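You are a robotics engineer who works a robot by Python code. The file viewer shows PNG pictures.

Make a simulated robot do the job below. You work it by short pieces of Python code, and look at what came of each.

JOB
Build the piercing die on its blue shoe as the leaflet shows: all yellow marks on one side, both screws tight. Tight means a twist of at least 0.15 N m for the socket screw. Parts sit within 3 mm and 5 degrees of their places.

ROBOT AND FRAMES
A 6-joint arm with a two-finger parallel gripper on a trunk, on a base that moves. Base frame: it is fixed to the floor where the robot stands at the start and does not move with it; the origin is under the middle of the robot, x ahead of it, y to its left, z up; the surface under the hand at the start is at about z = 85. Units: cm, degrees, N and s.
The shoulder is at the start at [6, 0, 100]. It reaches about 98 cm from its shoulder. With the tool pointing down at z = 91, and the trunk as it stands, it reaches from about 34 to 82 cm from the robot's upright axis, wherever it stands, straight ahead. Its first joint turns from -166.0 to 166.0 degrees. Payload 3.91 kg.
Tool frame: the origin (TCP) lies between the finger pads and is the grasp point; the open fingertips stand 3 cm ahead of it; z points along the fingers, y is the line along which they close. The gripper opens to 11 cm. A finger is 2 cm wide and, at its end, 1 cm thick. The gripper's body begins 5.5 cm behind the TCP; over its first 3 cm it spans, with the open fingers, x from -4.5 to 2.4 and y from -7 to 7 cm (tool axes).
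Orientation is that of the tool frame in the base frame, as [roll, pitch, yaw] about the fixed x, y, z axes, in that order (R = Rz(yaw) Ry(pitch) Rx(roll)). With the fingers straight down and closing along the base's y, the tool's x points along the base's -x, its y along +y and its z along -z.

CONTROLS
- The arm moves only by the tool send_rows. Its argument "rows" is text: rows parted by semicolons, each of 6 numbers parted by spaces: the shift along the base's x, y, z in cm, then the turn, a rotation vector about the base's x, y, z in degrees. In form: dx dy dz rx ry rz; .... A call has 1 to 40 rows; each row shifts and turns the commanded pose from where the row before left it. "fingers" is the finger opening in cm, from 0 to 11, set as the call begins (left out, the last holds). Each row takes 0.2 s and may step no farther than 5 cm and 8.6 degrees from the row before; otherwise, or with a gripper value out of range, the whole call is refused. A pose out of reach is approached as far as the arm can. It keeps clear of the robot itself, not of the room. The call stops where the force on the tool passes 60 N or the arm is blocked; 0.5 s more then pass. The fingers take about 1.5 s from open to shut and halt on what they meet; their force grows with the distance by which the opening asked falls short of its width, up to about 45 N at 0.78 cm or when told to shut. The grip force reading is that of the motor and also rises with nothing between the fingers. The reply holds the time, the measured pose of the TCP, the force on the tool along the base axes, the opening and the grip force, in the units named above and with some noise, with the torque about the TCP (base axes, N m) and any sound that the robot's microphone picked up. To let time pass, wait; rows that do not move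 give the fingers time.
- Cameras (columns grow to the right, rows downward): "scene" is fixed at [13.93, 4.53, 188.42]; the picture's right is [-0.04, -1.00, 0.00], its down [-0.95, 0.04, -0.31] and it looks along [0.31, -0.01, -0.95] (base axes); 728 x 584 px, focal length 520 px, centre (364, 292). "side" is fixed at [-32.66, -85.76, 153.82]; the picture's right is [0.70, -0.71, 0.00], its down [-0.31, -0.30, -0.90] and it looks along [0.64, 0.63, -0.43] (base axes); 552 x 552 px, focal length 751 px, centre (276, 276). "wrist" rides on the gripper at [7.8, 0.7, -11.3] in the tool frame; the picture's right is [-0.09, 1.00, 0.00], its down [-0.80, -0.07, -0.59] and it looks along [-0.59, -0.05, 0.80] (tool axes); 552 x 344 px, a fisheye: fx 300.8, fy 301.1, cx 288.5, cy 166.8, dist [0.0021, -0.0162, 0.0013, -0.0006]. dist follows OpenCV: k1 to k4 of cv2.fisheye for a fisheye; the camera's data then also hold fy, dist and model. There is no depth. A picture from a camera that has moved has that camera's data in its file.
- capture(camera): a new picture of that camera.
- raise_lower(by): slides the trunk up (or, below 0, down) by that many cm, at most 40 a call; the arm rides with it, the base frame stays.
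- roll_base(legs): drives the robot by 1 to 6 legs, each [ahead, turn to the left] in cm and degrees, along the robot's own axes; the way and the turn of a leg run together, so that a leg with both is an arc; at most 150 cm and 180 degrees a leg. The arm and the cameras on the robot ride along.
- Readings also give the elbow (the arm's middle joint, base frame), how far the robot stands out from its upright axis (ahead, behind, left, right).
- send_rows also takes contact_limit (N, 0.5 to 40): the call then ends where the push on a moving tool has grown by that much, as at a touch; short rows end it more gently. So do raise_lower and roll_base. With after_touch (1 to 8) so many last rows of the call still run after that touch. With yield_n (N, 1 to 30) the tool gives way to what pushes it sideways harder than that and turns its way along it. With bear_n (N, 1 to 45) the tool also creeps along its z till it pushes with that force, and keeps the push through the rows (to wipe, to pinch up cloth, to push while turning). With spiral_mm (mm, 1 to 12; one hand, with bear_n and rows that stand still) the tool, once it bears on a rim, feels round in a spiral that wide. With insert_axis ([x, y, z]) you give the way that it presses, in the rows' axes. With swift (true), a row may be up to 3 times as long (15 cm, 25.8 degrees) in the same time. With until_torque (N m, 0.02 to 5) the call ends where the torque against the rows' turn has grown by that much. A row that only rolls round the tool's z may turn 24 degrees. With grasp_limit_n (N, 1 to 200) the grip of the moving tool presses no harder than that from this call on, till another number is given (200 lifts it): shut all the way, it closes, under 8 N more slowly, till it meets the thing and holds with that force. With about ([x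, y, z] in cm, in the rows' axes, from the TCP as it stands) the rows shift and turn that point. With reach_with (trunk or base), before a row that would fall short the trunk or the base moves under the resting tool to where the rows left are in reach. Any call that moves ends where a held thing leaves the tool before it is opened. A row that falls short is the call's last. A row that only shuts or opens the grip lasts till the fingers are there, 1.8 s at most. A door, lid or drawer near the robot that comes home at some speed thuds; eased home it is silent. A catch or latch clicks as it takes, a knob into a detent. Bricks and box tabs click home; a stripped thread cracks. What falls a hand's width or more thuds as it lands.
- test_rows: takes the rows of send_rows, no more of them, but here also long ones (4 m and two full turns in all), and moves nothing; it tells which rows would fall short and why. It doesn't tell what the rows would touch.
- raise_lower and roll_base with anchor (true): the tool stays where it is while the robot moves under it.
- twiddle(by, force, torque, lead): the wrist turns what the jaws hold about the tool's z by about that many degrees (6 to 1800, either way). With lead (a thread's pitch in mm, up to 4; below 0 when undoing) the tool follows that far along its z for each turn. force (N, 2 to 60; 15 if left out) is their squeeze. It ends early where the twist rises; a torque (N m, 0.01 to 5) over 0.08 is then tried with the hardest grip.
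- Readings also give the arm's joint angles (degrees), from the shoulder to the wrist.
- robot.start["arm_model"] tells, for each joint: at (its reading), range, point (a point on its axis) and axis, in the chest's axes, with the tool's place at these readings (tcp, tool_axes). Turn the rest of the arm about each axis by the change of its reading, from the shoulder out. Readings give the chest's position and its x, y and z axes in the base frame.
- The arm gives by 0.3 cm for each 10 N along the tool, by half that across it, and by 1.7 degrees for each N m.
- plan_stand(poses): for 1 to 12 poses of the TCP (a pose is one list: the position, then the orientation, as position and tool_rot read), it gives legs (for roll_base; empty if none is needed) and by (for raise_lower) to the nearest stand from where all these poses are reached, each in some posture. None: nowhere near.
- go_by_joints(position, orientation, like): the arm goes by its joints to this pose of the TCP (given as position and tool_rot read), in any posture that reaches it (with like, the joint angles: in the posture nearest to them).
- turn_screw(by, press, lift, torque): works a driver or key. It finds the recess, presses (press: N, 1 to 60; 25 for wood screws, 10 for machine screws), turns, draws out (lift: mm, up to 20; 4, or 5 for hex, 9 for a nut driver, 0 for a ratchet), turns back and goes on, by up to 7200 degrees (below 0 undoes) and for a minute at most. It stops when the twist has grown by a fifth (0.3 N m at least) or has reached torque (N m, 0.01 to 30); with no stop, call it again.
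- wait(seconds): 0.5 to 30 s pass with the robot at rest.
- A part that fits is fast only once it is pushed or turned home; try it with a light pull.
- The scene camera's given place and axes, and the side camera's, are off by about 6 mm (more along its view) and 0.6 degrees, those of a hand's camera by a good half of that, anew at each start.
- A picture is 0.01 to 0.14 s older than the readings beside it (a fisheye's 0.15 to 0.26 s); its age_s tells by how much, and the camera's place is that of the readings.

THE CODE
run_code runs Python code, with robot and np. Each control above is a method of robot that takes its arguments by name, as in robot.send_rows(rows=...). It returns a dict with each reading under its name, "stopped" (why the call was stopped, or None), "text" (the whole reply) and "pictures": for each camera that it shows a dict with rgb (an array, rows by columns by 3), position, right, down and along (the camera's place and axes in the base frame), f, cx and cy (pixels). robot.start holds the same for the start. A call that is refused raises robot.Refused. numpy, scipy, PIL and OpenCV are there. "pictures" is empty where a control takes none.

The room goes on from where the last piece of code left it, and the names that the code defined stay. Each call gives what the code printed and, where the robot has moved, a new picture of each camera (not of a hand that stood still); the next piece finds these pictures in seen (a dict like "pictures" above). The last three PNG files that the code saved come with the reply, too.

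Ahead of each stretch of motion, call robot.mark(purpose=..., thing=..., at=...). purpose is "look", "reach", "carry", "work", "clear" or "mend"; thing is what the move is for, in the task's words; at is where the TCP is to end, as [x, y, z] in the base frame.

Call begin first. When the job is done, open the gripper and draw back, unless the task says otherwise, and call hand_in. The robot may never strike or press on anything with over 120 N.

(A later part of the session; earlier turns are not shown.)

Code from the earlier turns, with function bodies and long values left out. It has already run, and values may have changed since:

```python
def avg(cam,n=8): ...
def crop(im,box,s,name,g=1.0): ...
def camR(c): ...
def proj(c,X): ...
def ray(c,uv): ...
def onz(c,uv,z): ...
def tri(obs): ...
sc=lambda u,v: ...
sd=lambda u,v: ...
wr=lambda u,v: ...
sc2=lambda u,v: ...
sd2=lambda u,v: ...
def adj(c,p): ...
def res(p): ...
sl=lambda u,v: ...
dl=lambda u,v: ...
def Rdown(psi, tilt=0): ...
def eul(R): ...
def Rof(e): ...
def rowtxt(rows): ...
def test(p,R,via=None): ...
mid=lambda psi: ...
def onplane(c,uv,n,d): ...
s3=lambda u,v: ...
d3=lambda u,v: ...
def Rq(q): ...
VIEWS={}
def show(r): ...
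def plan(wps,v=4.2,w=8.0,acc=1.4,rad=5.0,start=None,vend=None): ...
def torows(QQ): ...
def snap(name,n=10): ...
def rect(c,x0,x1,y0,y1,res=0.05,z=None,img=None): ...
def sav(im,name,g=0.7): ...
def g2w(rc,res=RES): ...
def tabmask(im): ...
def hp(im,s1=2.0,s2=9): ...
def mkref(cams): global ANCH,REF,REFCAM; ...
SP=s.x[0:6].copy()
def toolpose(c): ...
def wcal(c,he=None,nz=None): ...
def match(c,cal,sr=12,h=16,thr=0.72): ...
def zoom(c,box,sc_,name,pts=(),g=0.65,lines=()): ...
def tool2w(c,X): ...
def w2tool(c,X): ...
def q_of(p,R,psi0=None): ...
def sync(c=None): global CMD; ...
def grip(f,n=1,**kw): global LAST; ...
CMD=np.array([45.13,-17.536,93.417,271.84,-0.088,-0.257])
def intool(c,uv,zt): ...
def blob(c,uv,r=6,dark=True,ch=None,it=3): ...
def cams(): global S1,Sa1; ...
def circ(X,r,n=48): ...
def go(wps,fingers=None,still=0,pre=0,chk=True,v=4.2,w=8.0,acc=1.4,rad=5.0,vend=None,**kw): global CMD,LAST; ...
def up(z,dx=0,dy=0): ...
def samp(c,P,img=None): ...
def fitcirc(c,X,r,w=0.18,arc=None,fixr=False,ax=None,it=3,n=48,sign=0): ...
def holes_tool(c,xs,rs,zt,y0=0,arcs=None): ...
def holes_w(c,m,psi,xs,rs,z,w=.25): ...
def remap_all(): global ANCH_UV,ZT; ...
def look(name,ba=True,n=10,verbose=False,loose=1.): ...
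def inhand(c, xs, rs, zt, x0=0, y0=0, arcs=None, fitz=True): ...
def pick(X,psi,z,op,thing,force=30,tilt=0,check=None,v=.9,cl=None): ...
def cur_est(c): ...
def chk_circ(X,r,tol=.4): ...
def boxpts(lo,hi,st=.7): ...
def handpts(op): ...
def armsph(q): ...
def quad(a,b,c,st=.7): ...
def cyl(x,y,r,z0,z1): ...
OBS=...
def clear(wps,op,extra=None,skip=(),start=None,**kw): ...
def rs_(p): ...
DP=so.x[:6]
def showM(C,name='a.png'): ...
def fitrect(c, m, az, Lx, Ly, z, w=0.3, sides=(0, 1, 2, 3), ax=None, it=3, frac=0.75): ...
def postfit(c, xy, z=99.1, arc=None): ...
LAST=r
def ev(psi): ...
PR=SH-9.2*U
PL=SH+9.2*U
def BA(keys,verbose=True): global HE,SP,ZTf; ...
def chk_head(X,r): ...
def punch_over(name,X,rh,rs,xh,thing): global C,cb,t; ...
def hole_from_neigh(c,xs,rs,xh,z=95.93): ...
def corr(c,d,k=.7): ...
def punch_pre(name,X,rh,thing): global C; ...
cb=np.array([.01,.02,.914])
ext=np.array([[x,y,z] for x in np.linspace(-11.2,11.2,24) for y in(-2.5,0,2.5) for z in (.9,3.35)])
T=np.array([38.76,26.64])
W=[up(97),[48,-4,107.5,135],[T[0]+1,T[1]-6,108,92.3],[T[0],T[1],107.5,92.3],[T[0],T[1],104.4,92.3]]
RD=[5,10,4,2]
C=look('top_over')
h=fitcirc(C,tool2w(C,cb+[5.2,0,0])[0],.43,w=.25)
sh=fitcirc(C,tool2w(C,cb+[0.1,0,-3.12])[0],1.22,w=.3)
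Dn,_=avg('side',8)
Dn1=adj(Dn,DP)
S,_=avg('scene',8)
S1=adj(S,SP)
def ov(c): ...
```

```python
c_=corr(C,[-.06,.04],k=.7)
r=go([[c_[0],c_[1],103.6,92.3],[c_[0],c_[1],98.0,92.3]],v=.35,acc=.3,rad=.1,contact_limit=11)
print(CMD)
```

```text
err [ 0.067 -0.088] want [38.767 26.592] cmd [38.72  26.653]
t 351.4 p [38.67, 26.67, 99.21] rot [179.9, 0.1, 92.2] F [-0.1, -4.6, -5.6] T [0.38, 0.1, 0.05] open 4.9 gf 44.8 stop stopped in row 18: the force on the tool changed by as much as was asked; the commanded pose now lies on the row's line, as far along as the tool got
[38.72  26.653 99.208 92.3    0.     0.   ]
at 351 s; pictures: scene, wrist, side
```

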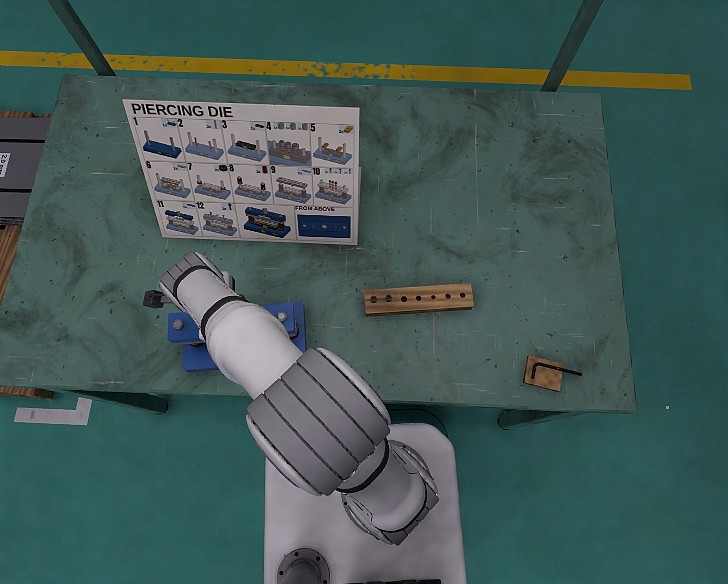

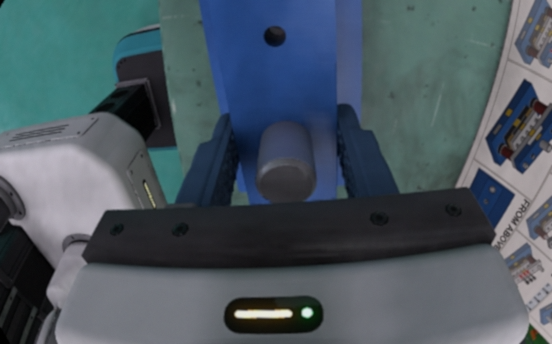

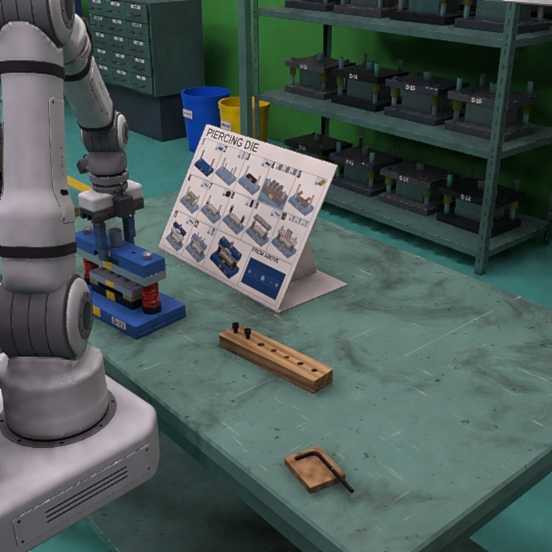

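```python
C=look('top_seat',ba=False)
h=fitcirc(C,tool2w(C,cb+[5.2,0,0])[0],.43,w=.25); print(w2tool(C,h[0]),h)
sh=fitcirc(C,tool2w(C,cb+[0.1,0,-3.12])[0],1.22,w=.3); print(w2tool(C,sh[0]),sh)
Dn,_=avg('side',10); Dn1=adj(Dn,DP)
S,_=avg('scene',8); S1=adj(S,SP)
zoom(Dn1,(65,210,185,320),9,'a.png',g=.7)
zoom(S1,(150,285,320,375),7,'b.png',lines=ov(S1),g=.7)
zoom(C,(250,10,300,60),14,'c.png',g=.5)
```

```text
top_seat n 8 nz None 
 pose [38.789 26.665 99.293 92.3    0.09   0.033] cmd [38.72  26.653 99.208 92.3    0.     0.   ]
[[5.205 0.028 0.914]] (array([38.608, 31.865, 98.371]), np.float64(0.44350941149027256), np.float64(0.002425359779014924))
[[ 0.123  0.025 -2.206]] (array([ 38.81 ,  26.793, 101.499]), np.float64(1.2153474385069045), np.float64(0.0204821380397171))
at 351 s; pictures: a.png, b.png, c.png
```

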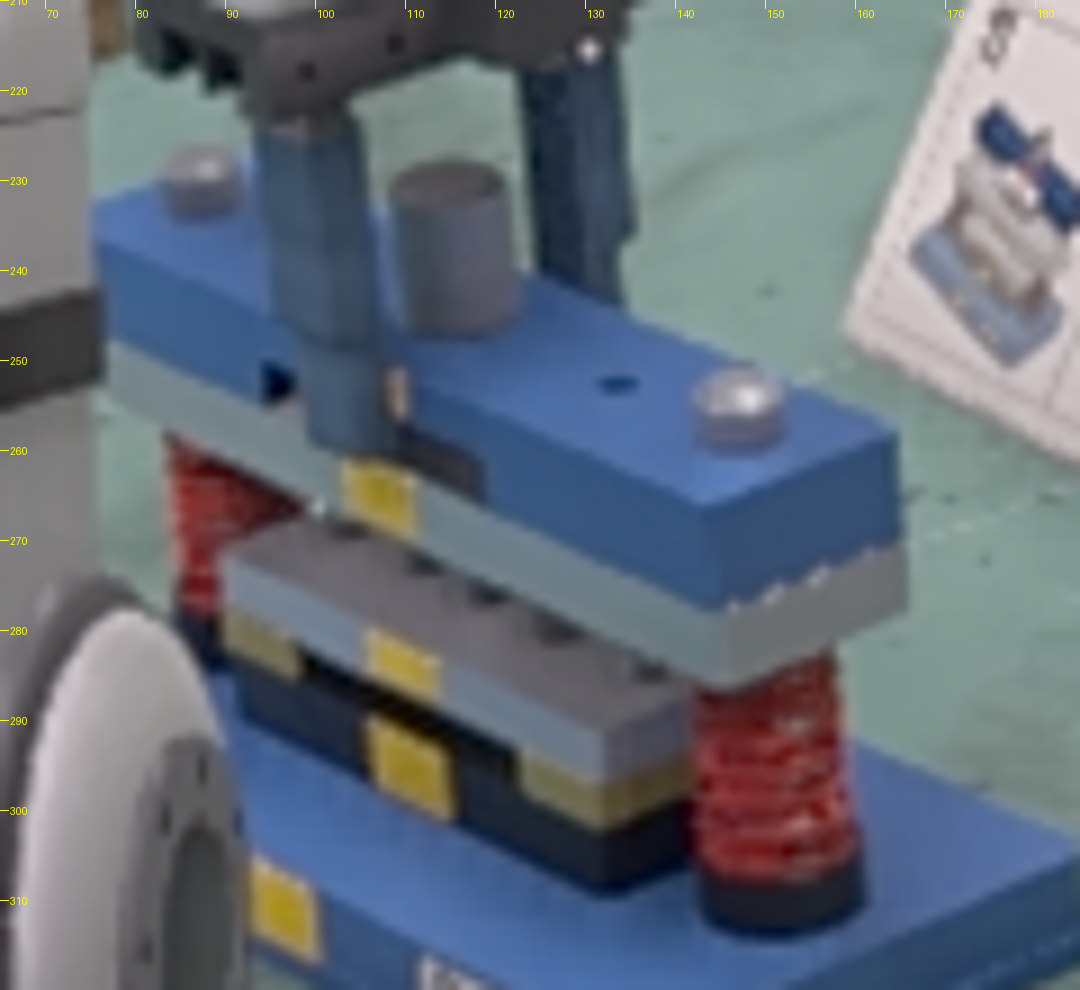

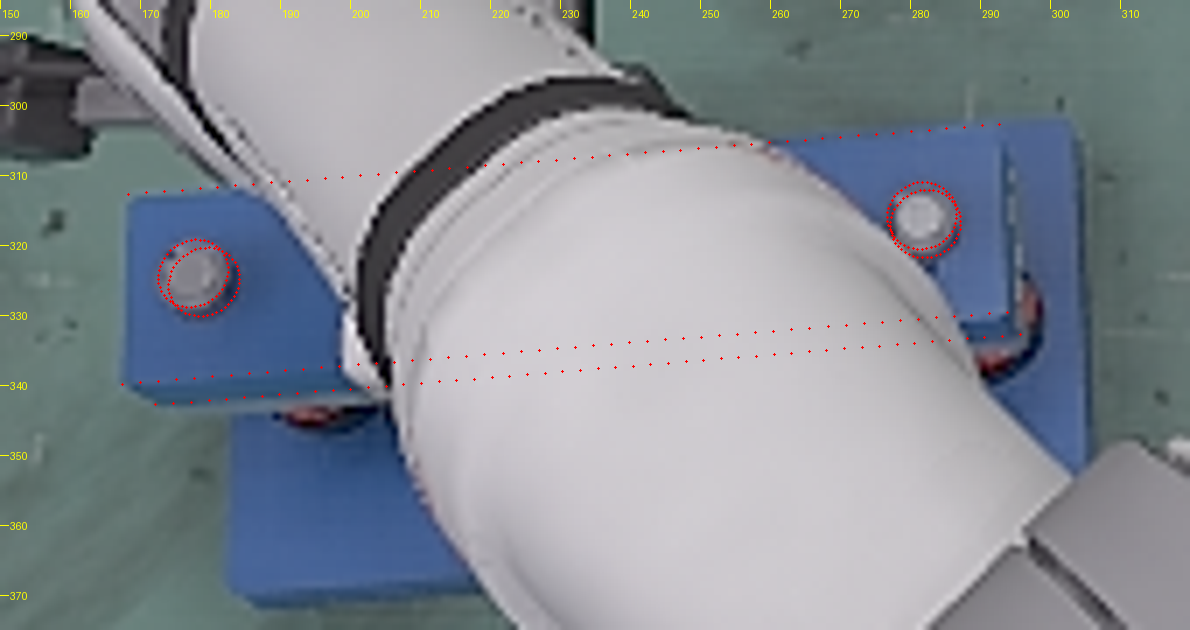

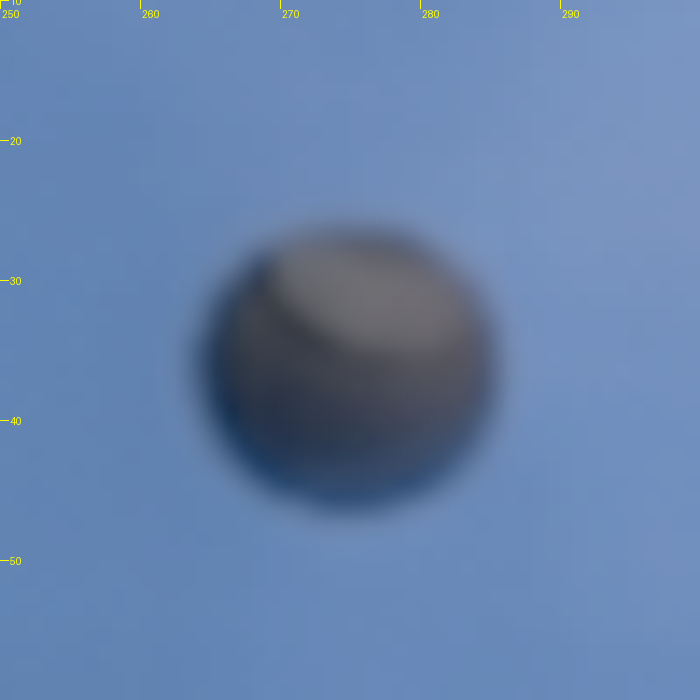

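```python
S,_=avg('scene',16); S1=adj(S,SP)
zoom(S1,(160,195,360,245),6,'a.png',g=.8)
zoom(Dn1,(215,310,275,360),16,'b.png',g=.6,pts=[proj(Dn1,[44.70,.64,89.17])[0],proj(Dn1,[44.79,-2.33,89.17])[0],proj(Dn1,[44.70,.64,87.35])[0],proj(Dn1,[44.79,-2.33,87.35])[0]])
print(list(VIEWS))
for k in VIEWS:
    c=wcal(VIEWS[k]); 
    try:
        p=proj(c,np.array([[44.70,.64,89.17],[44.79,-2.33,89.17]])); d=np.linalg.norm(c['position']-np.array([44.7,0,89]))
        if (p[:,0]>0).all() and (p[:,0]<552).all() and (p[:,1]>0).all() and (p[:,1]<200).all() and d<35: print(k,p.round(),round(d,1))
    except Exception as e: print(k,e)
```

```text
['w0', 'wb', 'dw2_pre', 'dw2_grip', 'dw2_hole', 'dw2_hole2', 'dw2_mouth', 'dw2_in', 'dw1_pre', 'dw1_grip', 'dw1_hole', 'dw1_in', 'die_pre', 'die_grip', 'die_pre2', 'die_low', 'die_grip2', 'die_over', 'die_in', 'die_rel', 'bS_pre', 'bS_grip', 'bS_over', 'bS_in', 'bS_rel', 'bL_pre', 'bL_grip', 'bL_over', 'bL_in', 'bL_in2', 'bL_rel', 'bM_pre', 'bM_grip', 'bM_over', 'bM_in', 'bM_rel', 'brN_pre', 'brN_grip', 'brN_over', 'brN_in', 'brF_pre', 'brF_grip', 'brF_over', 'brF_in', 'brass_done', 'str_pre', 'str_grip', 'str_over', 'str_in', 'str_rel', 'cR_pre', 'cR_grip', 'cR_over', 'cR_in', 'cL_pre', 'cL_grip', 'cL_over', 'cL_in', 'sN_pre', 'sN_grip', 'sN_over', 'sN_in', 'sF_pre', 'sF_grip', 'sF_over', 'sF_in', 'pp_pre', 'pp_grip', 'pp_over', 'pp_in', 'pp_rel', 'pL_pre', 'pL_grip', 'pL_over', 'pL_in', 'pL_2', 'pL_in2', 'pM_pre', 'pM_grip', 'pM_over', 'pS_pre', 'pS_grip', 'pS_over', 'top_pre', 'top_grip', 'top_over', 'top_seat']
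bS_pre [[401. 159.]
 [395. 195.]] 19.8
bL_pre [[146. 163.]
 [161. 197.]] 20.6
bM_in [[ 30. 171.]
 [ 16. 172.]] 34.9
bM_rel [[ 30. 171.]
 [ 16. 173.]] 34.9
cR_pre [[ 51.  92.]
 [ 52. 131.]] 24.8
cR_grip [[ 18.  87.]
 [ 18. 132.]] 22.6
pL_grip [[275.   3.]
 [281.  57.]] 16.2
at 351 s; pictures: a.png, b.png
```

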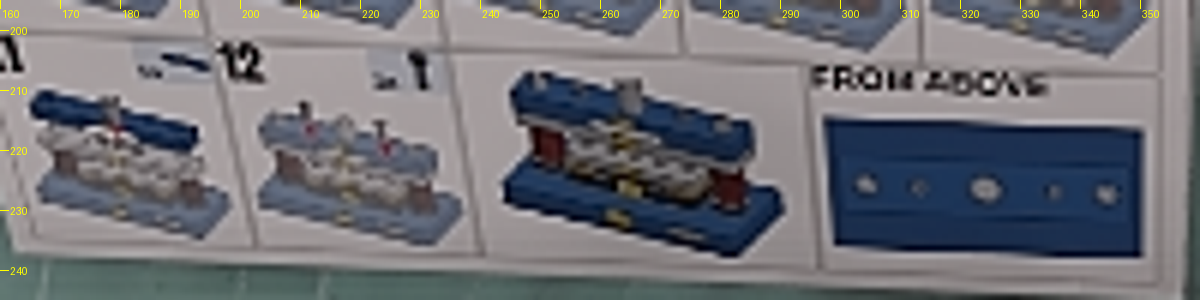

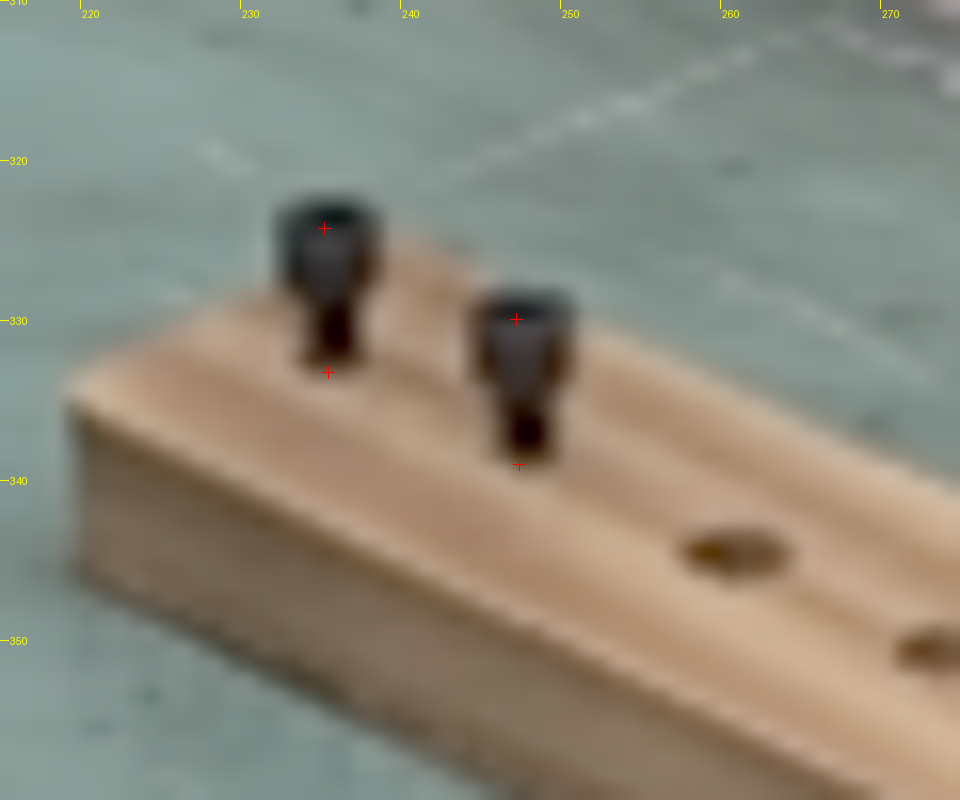

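```python
c1=wcal(VIEWS['pL_grip']); c2=wcal(VIEWS['bS_pre']); c3=wcal(VIEWS['bL_pre'])
s1=np.array([44.70,.64,89.17]); s2=np.array([44.79,-2.33,89.17])
def sl(c,rh=.6,hh=.85): return [proj(c,circ(s+[0,0,dz],r)) for s in(s1,s2) for dz,r in[(0,rh),(-hh,rh),(-1.82,.35)]]
zoom(c1,(250,0,310,80),12,'a.png',lines=sl(c1),g=.5)
zoom(c2,(365,135,425,215),12,'b.png',lines=sl(c2),g=.5)
zoom(c3,(125,135,190,215),12,'c.png',lines=sl(c3),g=.5)
print(fitcirc(c1,s2,.6,w=.25,arc=(150,390)))
```

```text
(array([44.798, -2.372, 89.17 ]), np.float64(0.6495717795015825), np.float64(0.005185090176648159))
at 351 s; pictures: a.png, b.png, c.png
```

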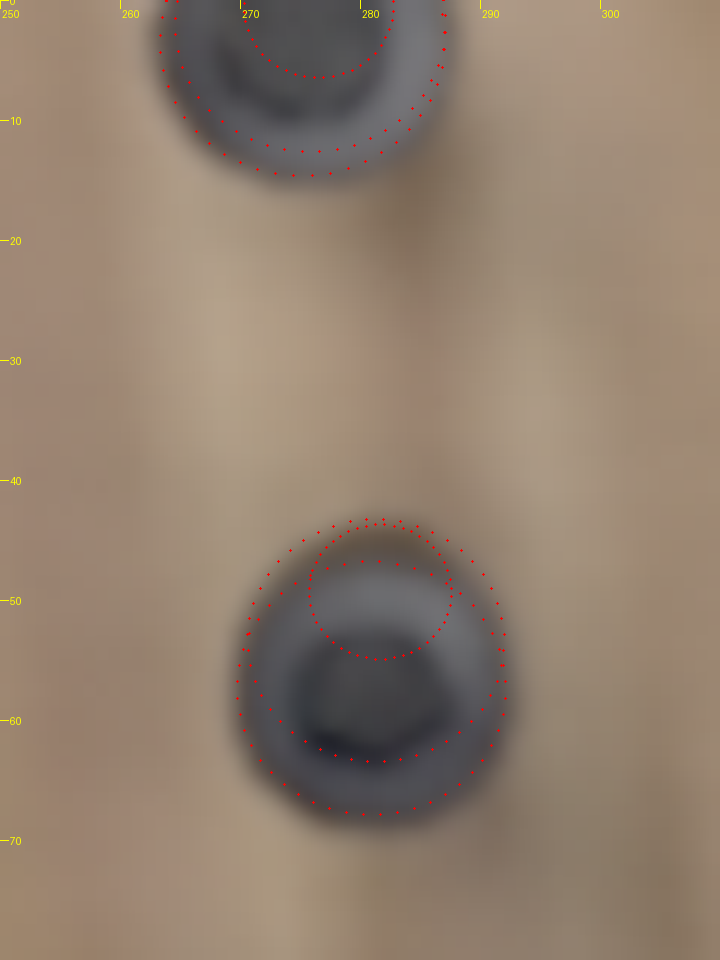

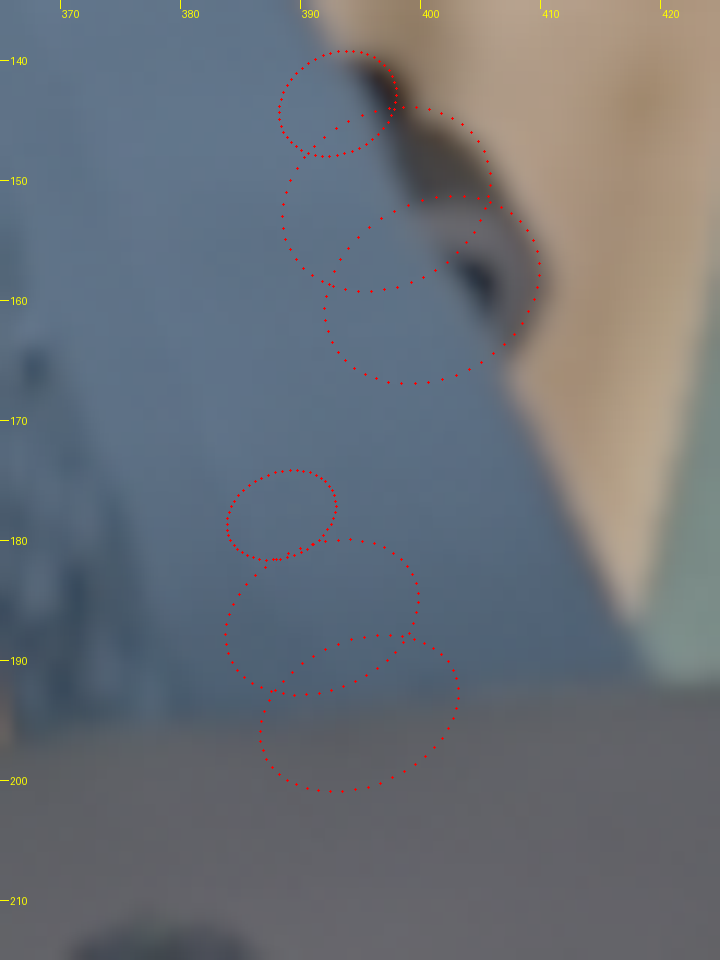

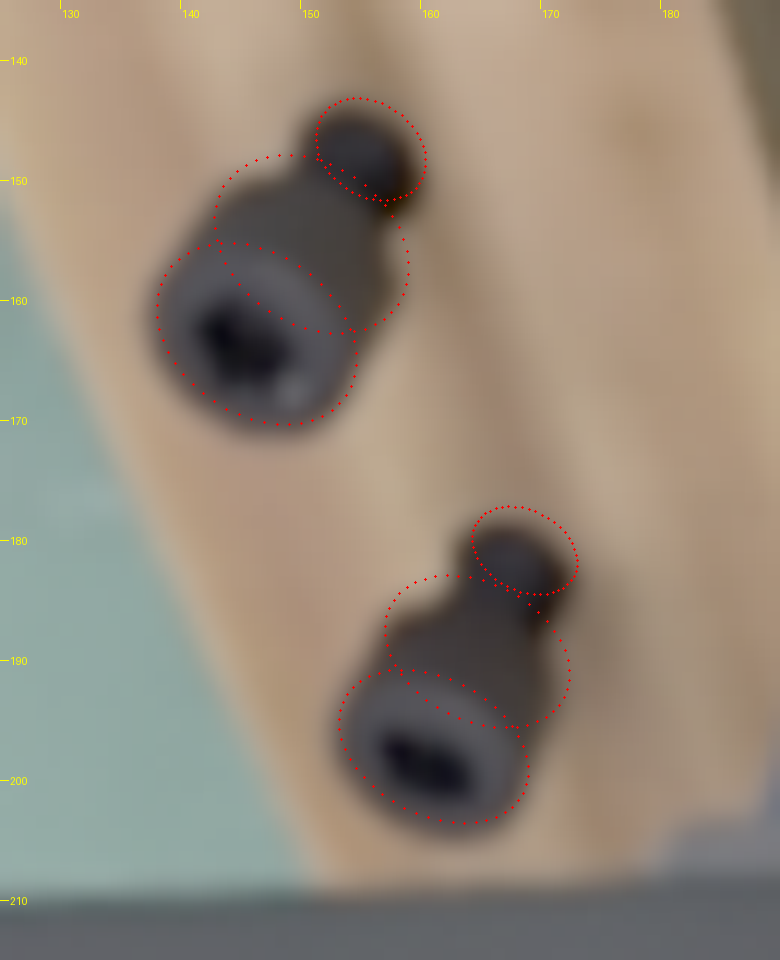

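```python
robot.mark(purpose='clear',thing='top shoe',at=[38.7,26.6,107])
grip(6.4)
# the top shoe now sits on the stack
U3=np.r_[ev(92.25)[:2],0]; V3=np.array([U3[1],-U3[0],0]); TC=np.array([38.77,26.65,0])
OBS.pop('top'); OBS.pop('shank')
OBS['top2']=np.array([TC+a*U3+b*V3+[0,0,98.37] for a in np.linspace(-11.2,11.2,46) for b in np.linspace(-2.5,2.5,11)])
OBS['shank2']=np.vstack([circ(TC+[0,0,z],1.25) for z in np.linspace(98.4,101.5,8)])
OBS['rack']=OBS['rack'][OBS['rack'][:,2]<89.3]
W=[up(108),[s1[0],s1[1]+3,104,92],[s1[0],s1[1],95.3,92]]; RD=[4,4]
clear(W,6.4,rad=RD)
robot.mark(purpose='reach',thing='socket screw',at=[s1[0],s1[1],91.55])
go(W,rad=RD,vend=.5,still=3)
C=look('s1_pre'); f=fitcirc(C,s1,.65,w=.25,arc=(150,390)); print(f); f2=fitcirc(C,s2,.65,w=.25,arc=(150,390)); print(f2)
zoom(C,(250,70,325,170),9,'a.png',lines=[proj(C,circ(f[0],f[1])),proj(C,circ(f2[0],f2[1])),proj(C,circ(f[0]-[0,0,.8],f[1]))],g=.5)
Dn,_=avg('side',10); Dn1=adj(Dn,DP); zoom(Dn1,(65,210,185,320),9,'b.png',g=.7)
```

```text
t 352.6 p [38.7, 26.68, 99.19] rot [179.9, 0.1, 92.2] F [0.3, 0.3, -0.3] T [-0.01, -0.01, 0.0] open 6.41 gf 0.1 stop None
{'postR': '3.9 hand at 0.47', 'rack': '6.0 hand at 0.97', 'dowels': '0.7 hand at 0.00', 'top2': '0.7 hand at 0.07', 'shank2': '1.9 hand at 0.10'} D 37.1..44.8 rows 13 minz 92.3
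t 356.3 p [44.71, 0.45, 95.2] rot [-180.0, -0.3, 91.7] F [0.2, 0.5, 0.3] T [0.0, 0.01, 0.01] open 6.41 gf 0.1 stop None
scene [ 0.055 -0.633  0.146 -0.01  -0.166 -0.063] zt 85.021 HE [-0.133  0.1   -0.081  0.027 -0.049  0.02 ]
s1_pre n 27 nz [-0.038 -0.02  -0.002 -0.042 -0.037 -0.01 ] 
 pose [44.647  0.627 95.277 91.777 -0.414  0.049] cmd [44.7   0.64 95.3  92.    0.    0.  ]
(array([44.746,  0.578, 89.17 ]), np.float64(0.6433193768185062), np.float64(0.0065726857459600385))
(array([44.826, -2.423, 89.17 ]), np.float64(0.6399418027391824), np.float64(0.005729818815410586))
at 356 s; pictures: scene, wrist, side, a.png, b.png
```

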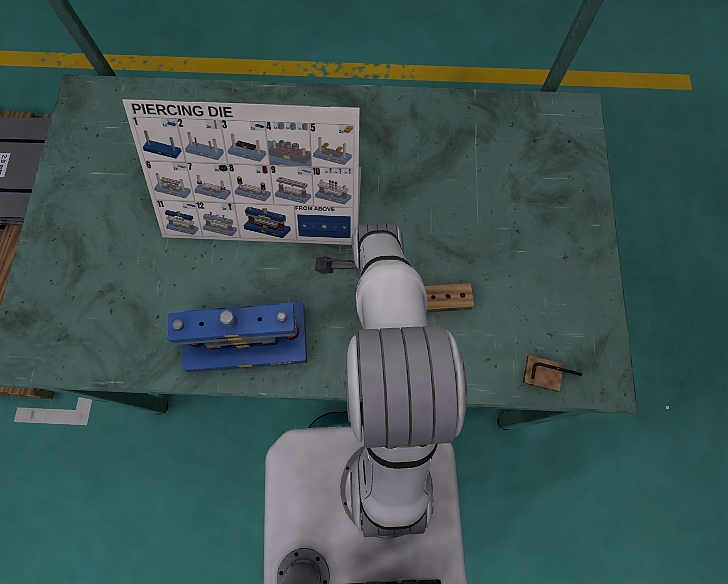

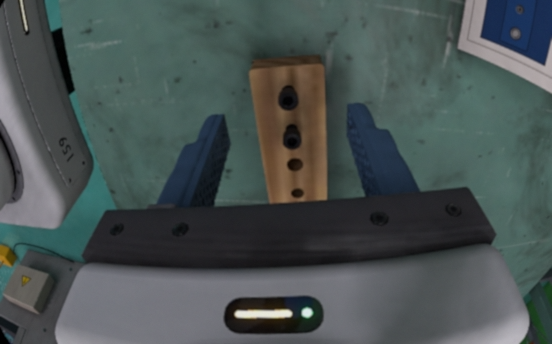

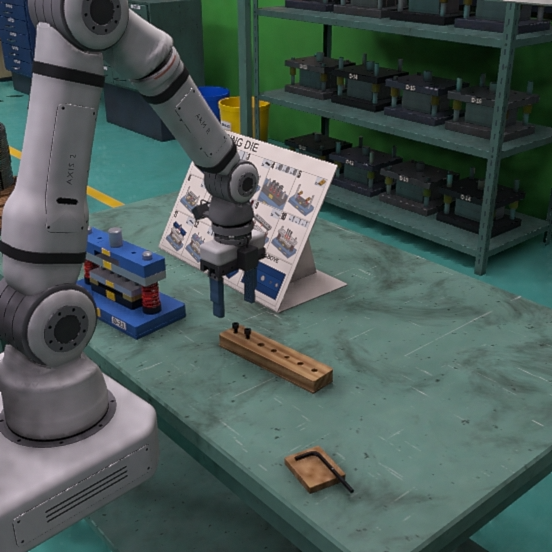

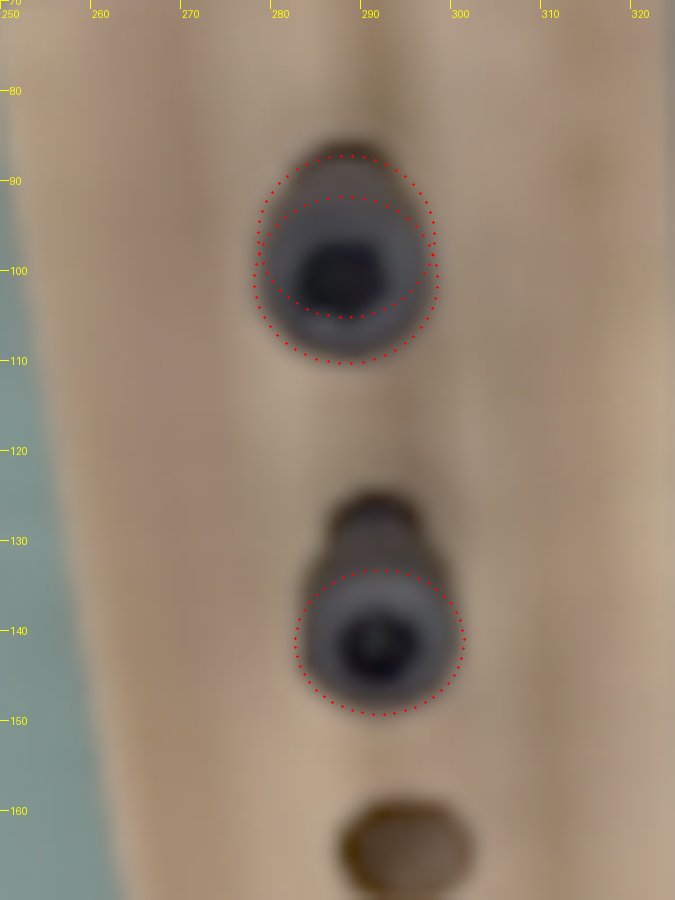

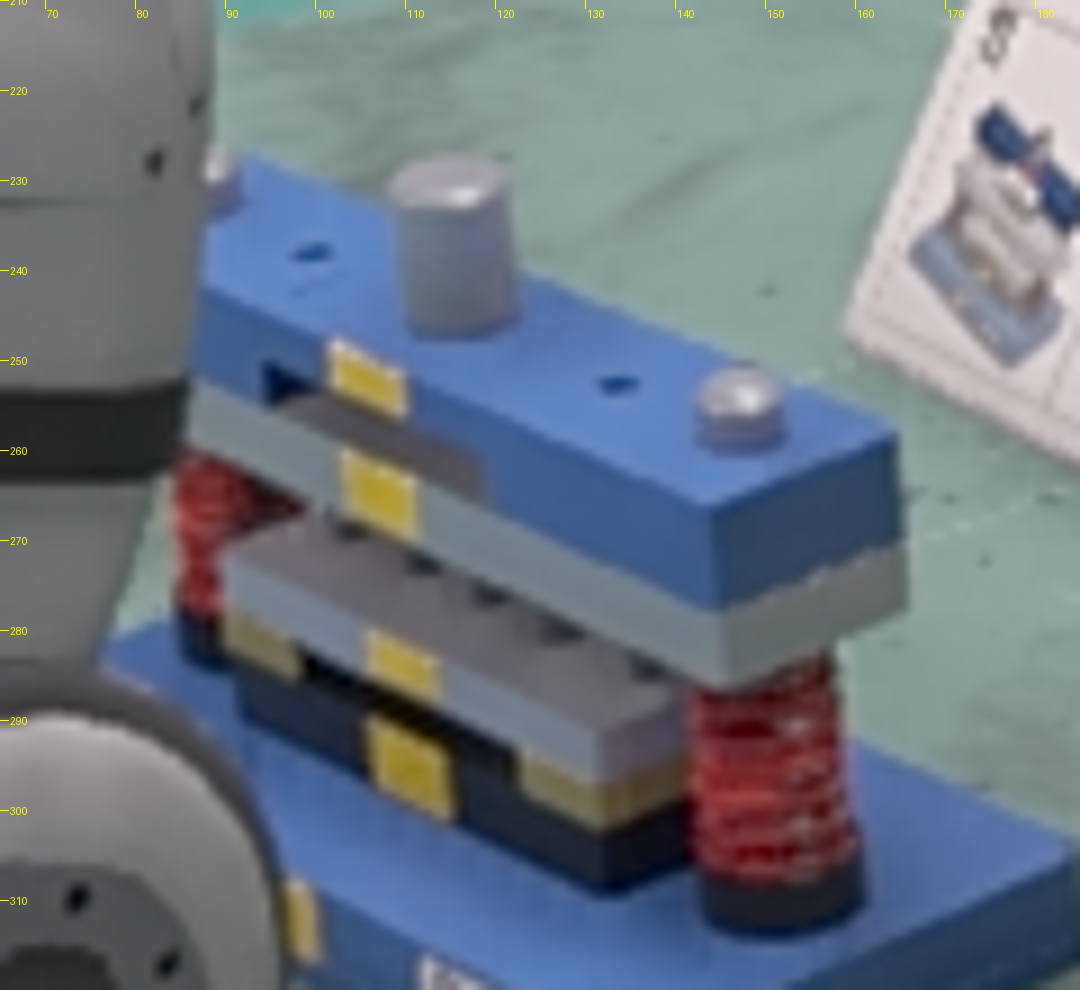

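```python
def headray(c,X,r=.645):
    d=X[:2]-c['position'][:2]; a=np.degrees(np.arctan2(d[1],d[0])); f=fitcirc(c,X,r,w=.25,arc=(a-105,a+105)); return c['position'],f[0],f[1],f[2]
def inter(R):
    A=np.zeros((3,3)); b=np.zeros(3)
    for o,X,*_ in R:
        d=(X-o)/np.linalg.norm(X-o); M=np.eye(3)-np.outer(d,d); A+=M; b+=M@o
    return np.linalg.solve(A,b)
c1=wcal(VIEWS['pL_grip']); c3=wcal(VIEWS['bL_pre']); c4=wcal(VIEWS['pL_pre'])
for s,vs in((s1,[C,c3]),(s2,[C,c1,c3,c4])):
    R=[headray(c,s) for c in vs]
    for r_ in R: print(r_)
    print('=>',inter(R))
S,_=avg('scene',10); S1=adj(S,SP)
for x in(-5.2,5.2): print(fitcirc(S1,TC+x*U3+[0,0,98.37],.44,w=.3))
for x in(-9.2,9.2): print(fitcirc(S1,TC+x*U3+[0,0,99.3],.85,w=.3,arc=(-70,110)))
```

```text
(array([ 45.22 ,   8.268, 106.742]), array([44.746,  0.57 , 89.17 ]), np.float64(0.6376993675284064), np.float64(0.003672266234437598))
(array([ 54.495,  10.554, 103.688]), array([44.626,  0.57 , 89.17 ]), np.float64(0.6324215139175501), np.float64(0.005188381544386167))
=> [44.744  0.666 89.342]
(array([ 45.22 ,   8.268, 106.742]), array([44.825, -2.434, 89.17 ]), np.float64(0.6320332465770424), np.float64(0.003764106826643142))
(array([ 45.478,   2.071, 105.012]), array([44.797, -2.38 , 89.17 ]), np.float64(0.6439701775036353), np.float64(0.0036649683895074725))
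(array([ 54.495,  10.554, 103.688]), array([44.704, -2.465, 89.17 ]), np.float64(0.6214660388403808), np.float64(0.005319696610265545))
(array([ 45.437,   2.128, 108.722]), array([44.797, -2.382, 89.17 ]), np.float64(0.6421793065545846), np.float64(0.0033836037825206167))
=> [44.809 -2.34  89.32 ]
(array([38.925, 21.495, 98.37 ]), np.float64(0.41303730834171987), np.float64(0.014401271907661271))
(array([38.513, 31.87 , 98.37 ]), np.float64(0.4080084342797613), np.float64(0.012259266610419688))
code23:13: RuntimeWarning: invalid value encountered in divide
  wt=np.clip(g-0.7*gm[:,None],0,None)*(abs(np.arange(41)[None]-j[:,None])<9); rr=r+(wt*t).sum(1)/wt.sum(1)
code23:14: RuntimeWarning: divide by zero encountered in divide
  E=np.c_[rr*np.cos(a),rr*np.sin(a)][ok]; ww=np.sqrt(np.clip(gm[ok]/np.median(gm),0,1))
(array([-1598.334, -3496.487,    99.3  ]), np.float64(3877.465514084209), np.float64(2.9544617063947953e-07))
(array([38.503, 35.836, 99.3  ]), np.float64(0.7972700762129263), np.float64(0.012818439556087387))
at 356 s; pictures: none, as the robot has not moved
```

```python
s1=np.array([44.745,.645,89.32]); s2=np.array([44.812,-2.34,89.32])
err=cur_est(C)[:2]-CMD[:2]; print(err)
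r=pick(s1[:2]-.55*err,92,91.78,3.0,'socket screw',200,check=chk_head(s1,.64),cl=8,v=.5)
C=look('s1_grip',ba=False); zt=(LAST['position'][2]+C['tp'][2])/2-s1[2]
f=fitcirc(C,tool2w(C,[0,0,zt])[0],.64,w=.3,arc=(215,325),fixr=True); cb=w2tool(C,f[0])[0]; print(f,cb)
so=fitcirc(C,f[0],.33,w=.15); print(so,w2tool(C,so[0]))
zoom(C,(250,80,325,170),10,'a.png',lines=[proj(C,circ(f[0],.64)),proj(C,circ(f[0]-[0,0,.8],.64)),proj(C,circ(np.r_[f[0][:2],87.35],.4))],g=.5)
Dn,_=avg('side',10); Dn1=adj(Dn,DP); zoom(Dn1,(210,295,270,355),16,'b.png',g=.6)
```

```text
[-0.028 -0.084]
t 358.5 p [44.74, 0.56, 91.89] rot [-180.0, -0.3, 91.7] F [-0.1, -0.5, -0.3] T [0.01, 0.01, 0.0] open 3.02 gf 0.2 stop None
check [44.632  0.745 89.32 ] 0.6204967446121115 0.002376001606908762
t 359.2 p [44.75, 0.56, 91.87] rot [-179.9, -0.3, 91.7] F [0.6, -0.3, -0.5] T [0.04, 0.0, -0.01] open 1.06 gf 44.8 stop None
s1_grip n 28 nz None 
 pose [44.611  0.721 91.764 91.804 -0.274  0.074] cmd [44.76   0.691 91.78  92.     0.     0.   ]
(array([44.637,  0.636, 89.267]), 0.64, np.float64(0.0065160972480984075)) [-0.098  0.027  2.496]
(array([44.617,  0.616, 89.267]), np.float64(0.33920434693587315), np.float64(0.020599292878823946)) [[-0.117  0.007  2.496]]
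at 359 s; pictures: scene, wrist, side, a.png, b.png
```

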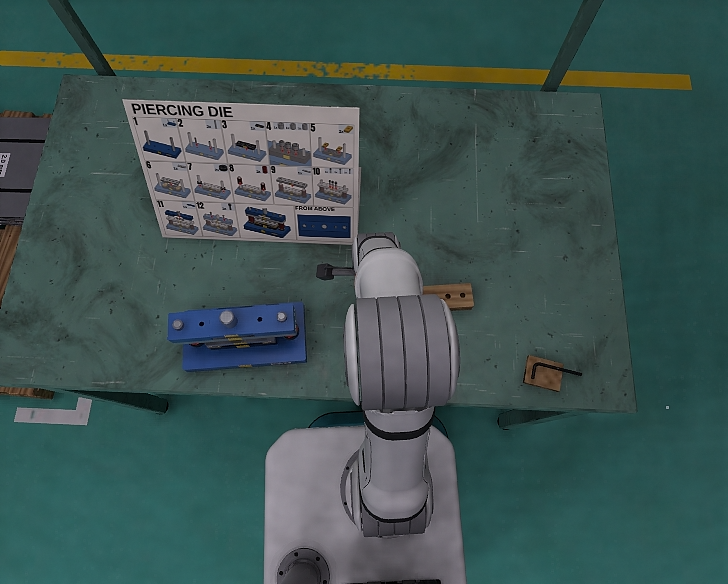

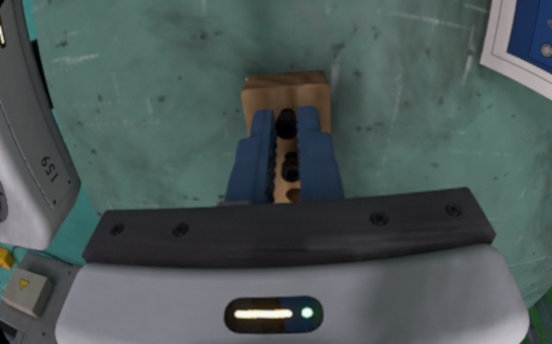

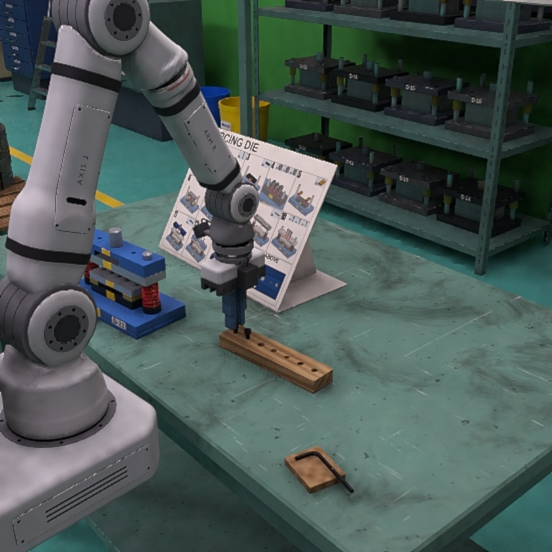

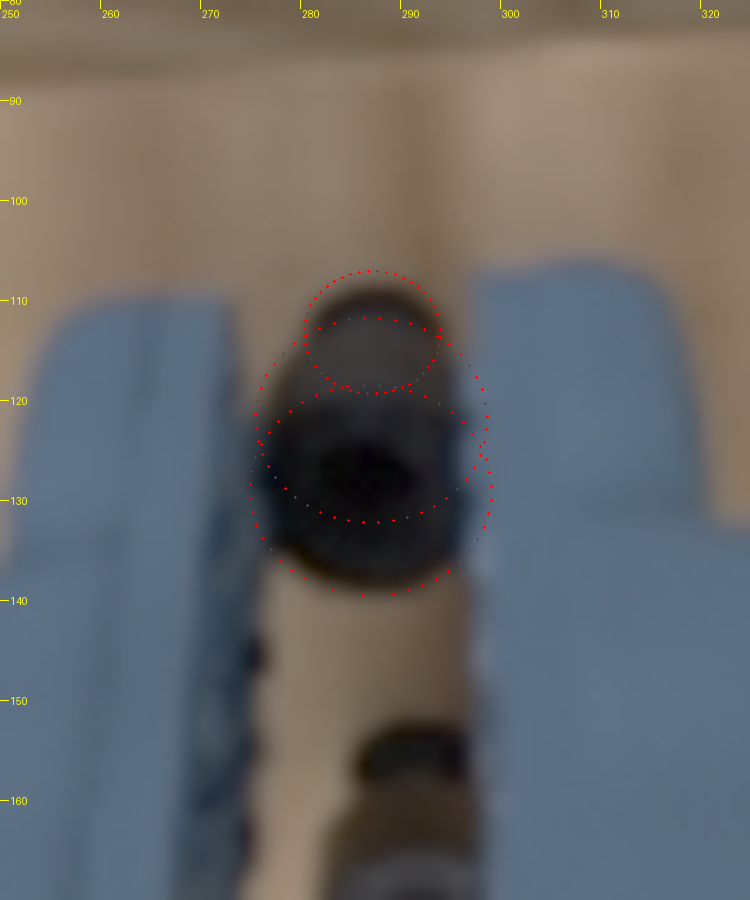

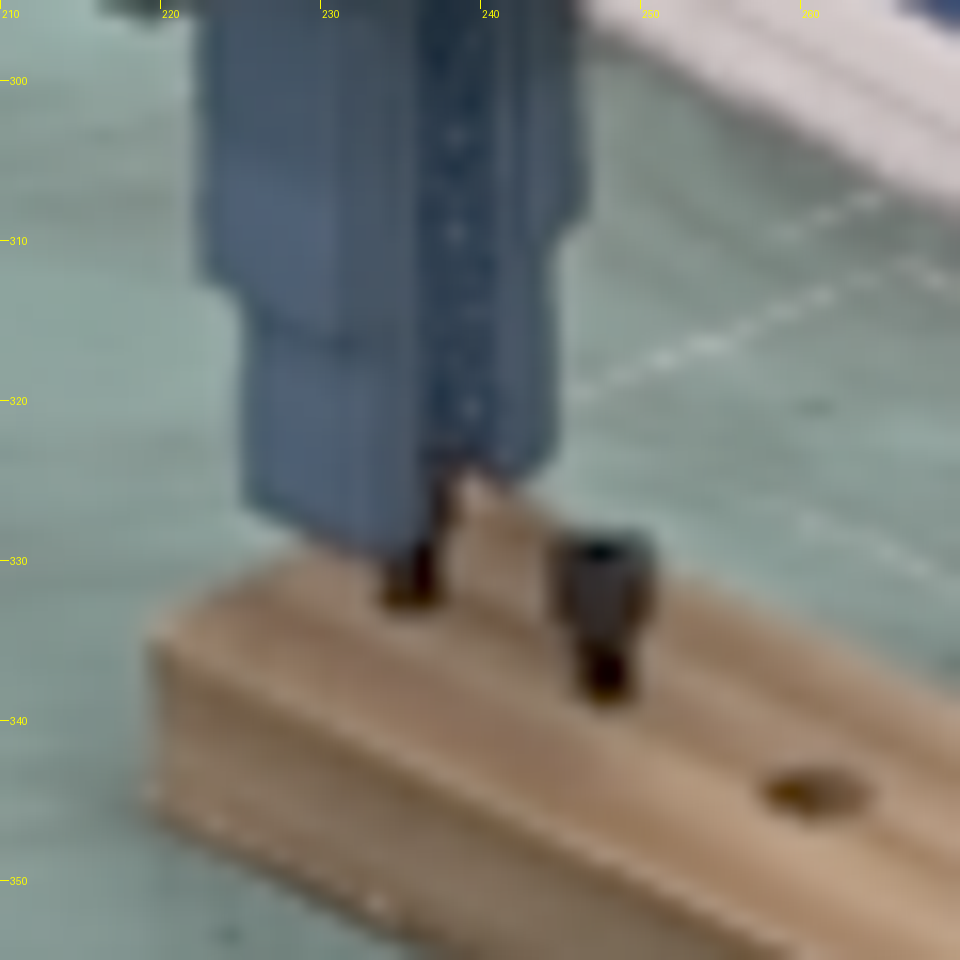

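```python
HL=np.array([38.55,31.86]); HR=np.array([38.95,21.48])
def screw_over(name,H,psi=180):
    global C,Dn1
    q=np.array([0,0,0,psi,0,0.]); off=(Rq(q)@np.array([cb[0],0,0]))[:2]; g=H-off
    W=[up(99),[g[0]+3,g[1]-12,112,psi-35],[g[0],g[1],111.5,psi],[g[0],g[1],107,psi]]; RD=[4,7,2]
    clear(W,1.1,extra=np.c_[np.zeros((10,2)),np.linspace(3,6.9,10)],rad=RD,skip=('rack',))
    robot.mark(purpose='carry',thing='socket screw',at=[H[0],H[1],102.3])
    go(W,rad=RD,vend=.4,still=3)
    C=look(name+'_over')
    f=fitcirc(C,np.r_[H,98.37],.44,w=.25); print('hole',f,'in tool',w2tool(C,f[0]))
    zoom(C,(250,45,325,160),9,'a.png',lines=[proj(C,circ(f[0],f[1])),proj(C,tool2w(C,circ(cb,.62))),proj(C,tool2w(C,circ(cb+[0,0,3.8],.35)))],g=.5)
    Dn,_=avg('side',10); Dn1=adj(Dn,DP); p=proj(Dn1,np.r_[H,98.37])[0].astype(int)
    zoom(Dn1,(p[0]-25,p[1]-50,p[0]+25,p[1]+12),16,'b.png',pts=[proj(Dn1,f[0])[0]]+[proj(Dn1,tool2w(C,cb+[0,0,z]))[0] for z in(.8,3.8)],g=.7)
    return f
q=np.array([HL[0],HL[1],102,180,0,0]); print(CMD)
fh=screw_over('s1',HL)
```

```text
[44.76   0.691 91.78  92.     0.     0.   ]
{'postR': '4.0 hand at 0.50', 'postL': '3.3 hand at 0.98', 'dowels': '4.2 hand at 0.98', 'top2': '1.7 hand at 0.98', 'shank2': '3.3 hand at 0.75'} D 36.3..50.1 rows 17 minz 84.9
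t 363.9 p [38.52, 32.02, 107.33] rot [179.9, -0.2, -179.9] F [-0.3, 0.8, 0.2] T [0.02, -0.03, 0.0] open 1.05 gf 45.6 stop None
scene [ 0.078 -0.656  0.159  0.001 -0.153 -0.059] zt 85.022 HE [-0.133  0.102 -0.08   0.029 -0.051  0.02 ]
s1_over n 59 nz [ 0.019  0.055 -0.086  0.018 -0.051  0.007] 
 pose [ 38.486  31.953 107.189 180.02   -0.194  -0.15 ] cmd [ 38.452  31.86  107.    180.      0.      0.   ]
hole (array([38.545, 31.906, 98.37 ]), np.float64(0.42025579353587916), np.float64(0.003085150109239626)) in tool [[-0.09  -0.07   8.819]]
at 364 s; pictures: scene, wrist, side, a.png, b.png
```

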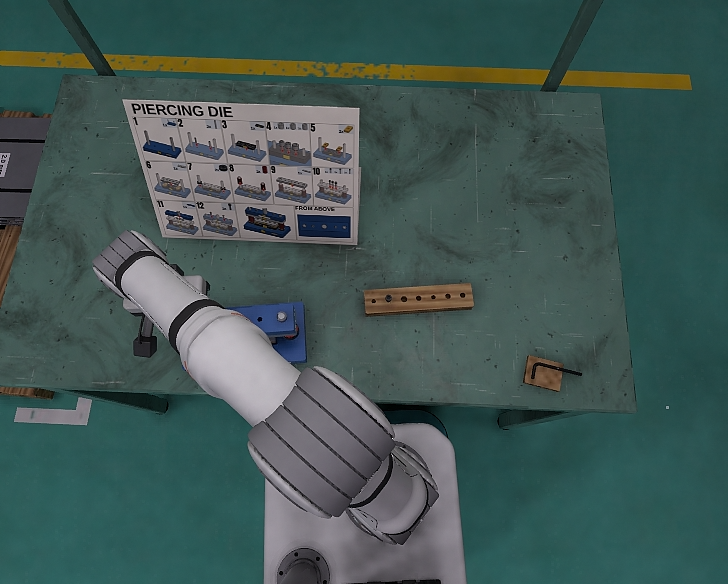

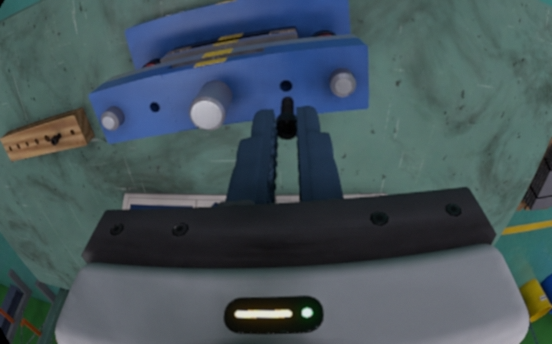

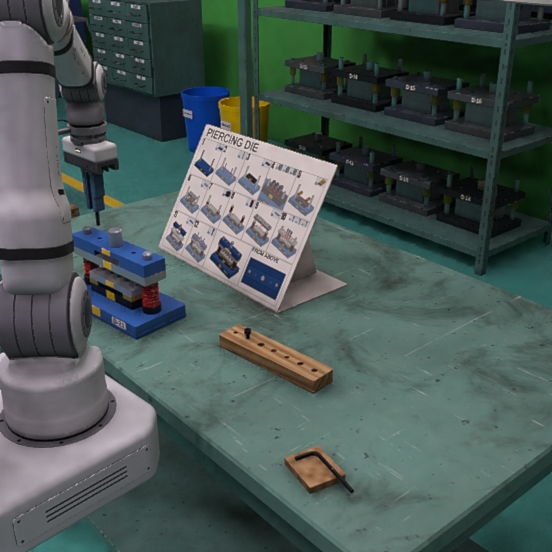

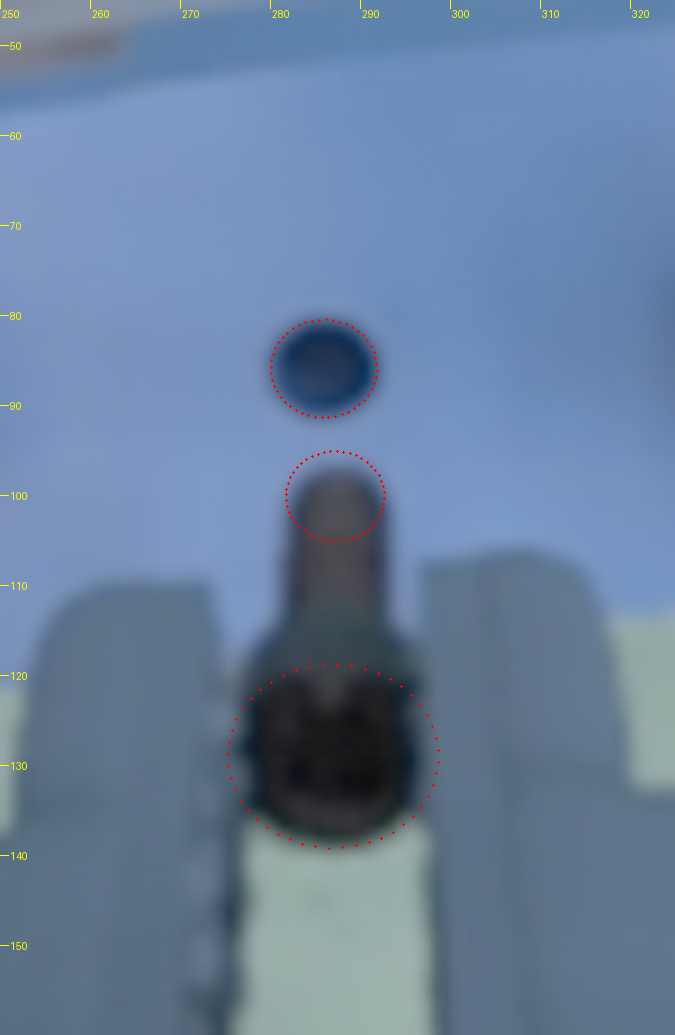

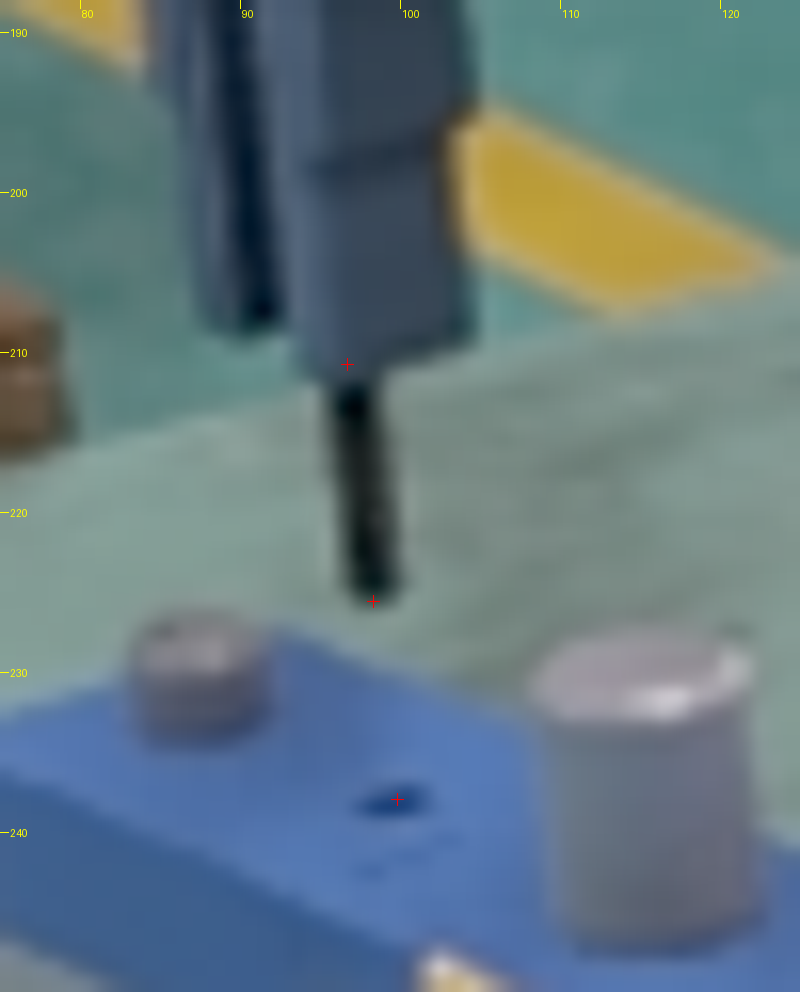

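```python
tip=tool2w(C,[-.11,.04,6.2])[0]; d=fh[0][:2]-tip[:2]; print(tip,d)
c_=corr(C,d,k=.6)
r=go([[c_[0],c_[1],105.2,180],[c_[0],c_[1],101.0,180]],v=.4,acc=.3,rad=.1,contact_limit=6)
print(CMD)
```

```text
[ 38.574  32.009 100.989] [-0.029 -0.103]
err [0.047 0.12 ] want [38.47  31.876] cmd [38.442 31.805]
t 367.4 p [38.55, 31.91, 102.09] rot [180.0, -0.2, -179.9] F [0.1, -0.6, 0.8] T [-0.11, 0.03, -0.02] open 1.05 gf 45.3 stop stopped in row 15: the force on the tool changed by as much as was asked; the commanded pose now lies on the row's line, as far along as the tool got
[ 38.442  31.805 102.09  180.      0.      0.   ]
at 367 s; pictures: scene, wrist, side
```

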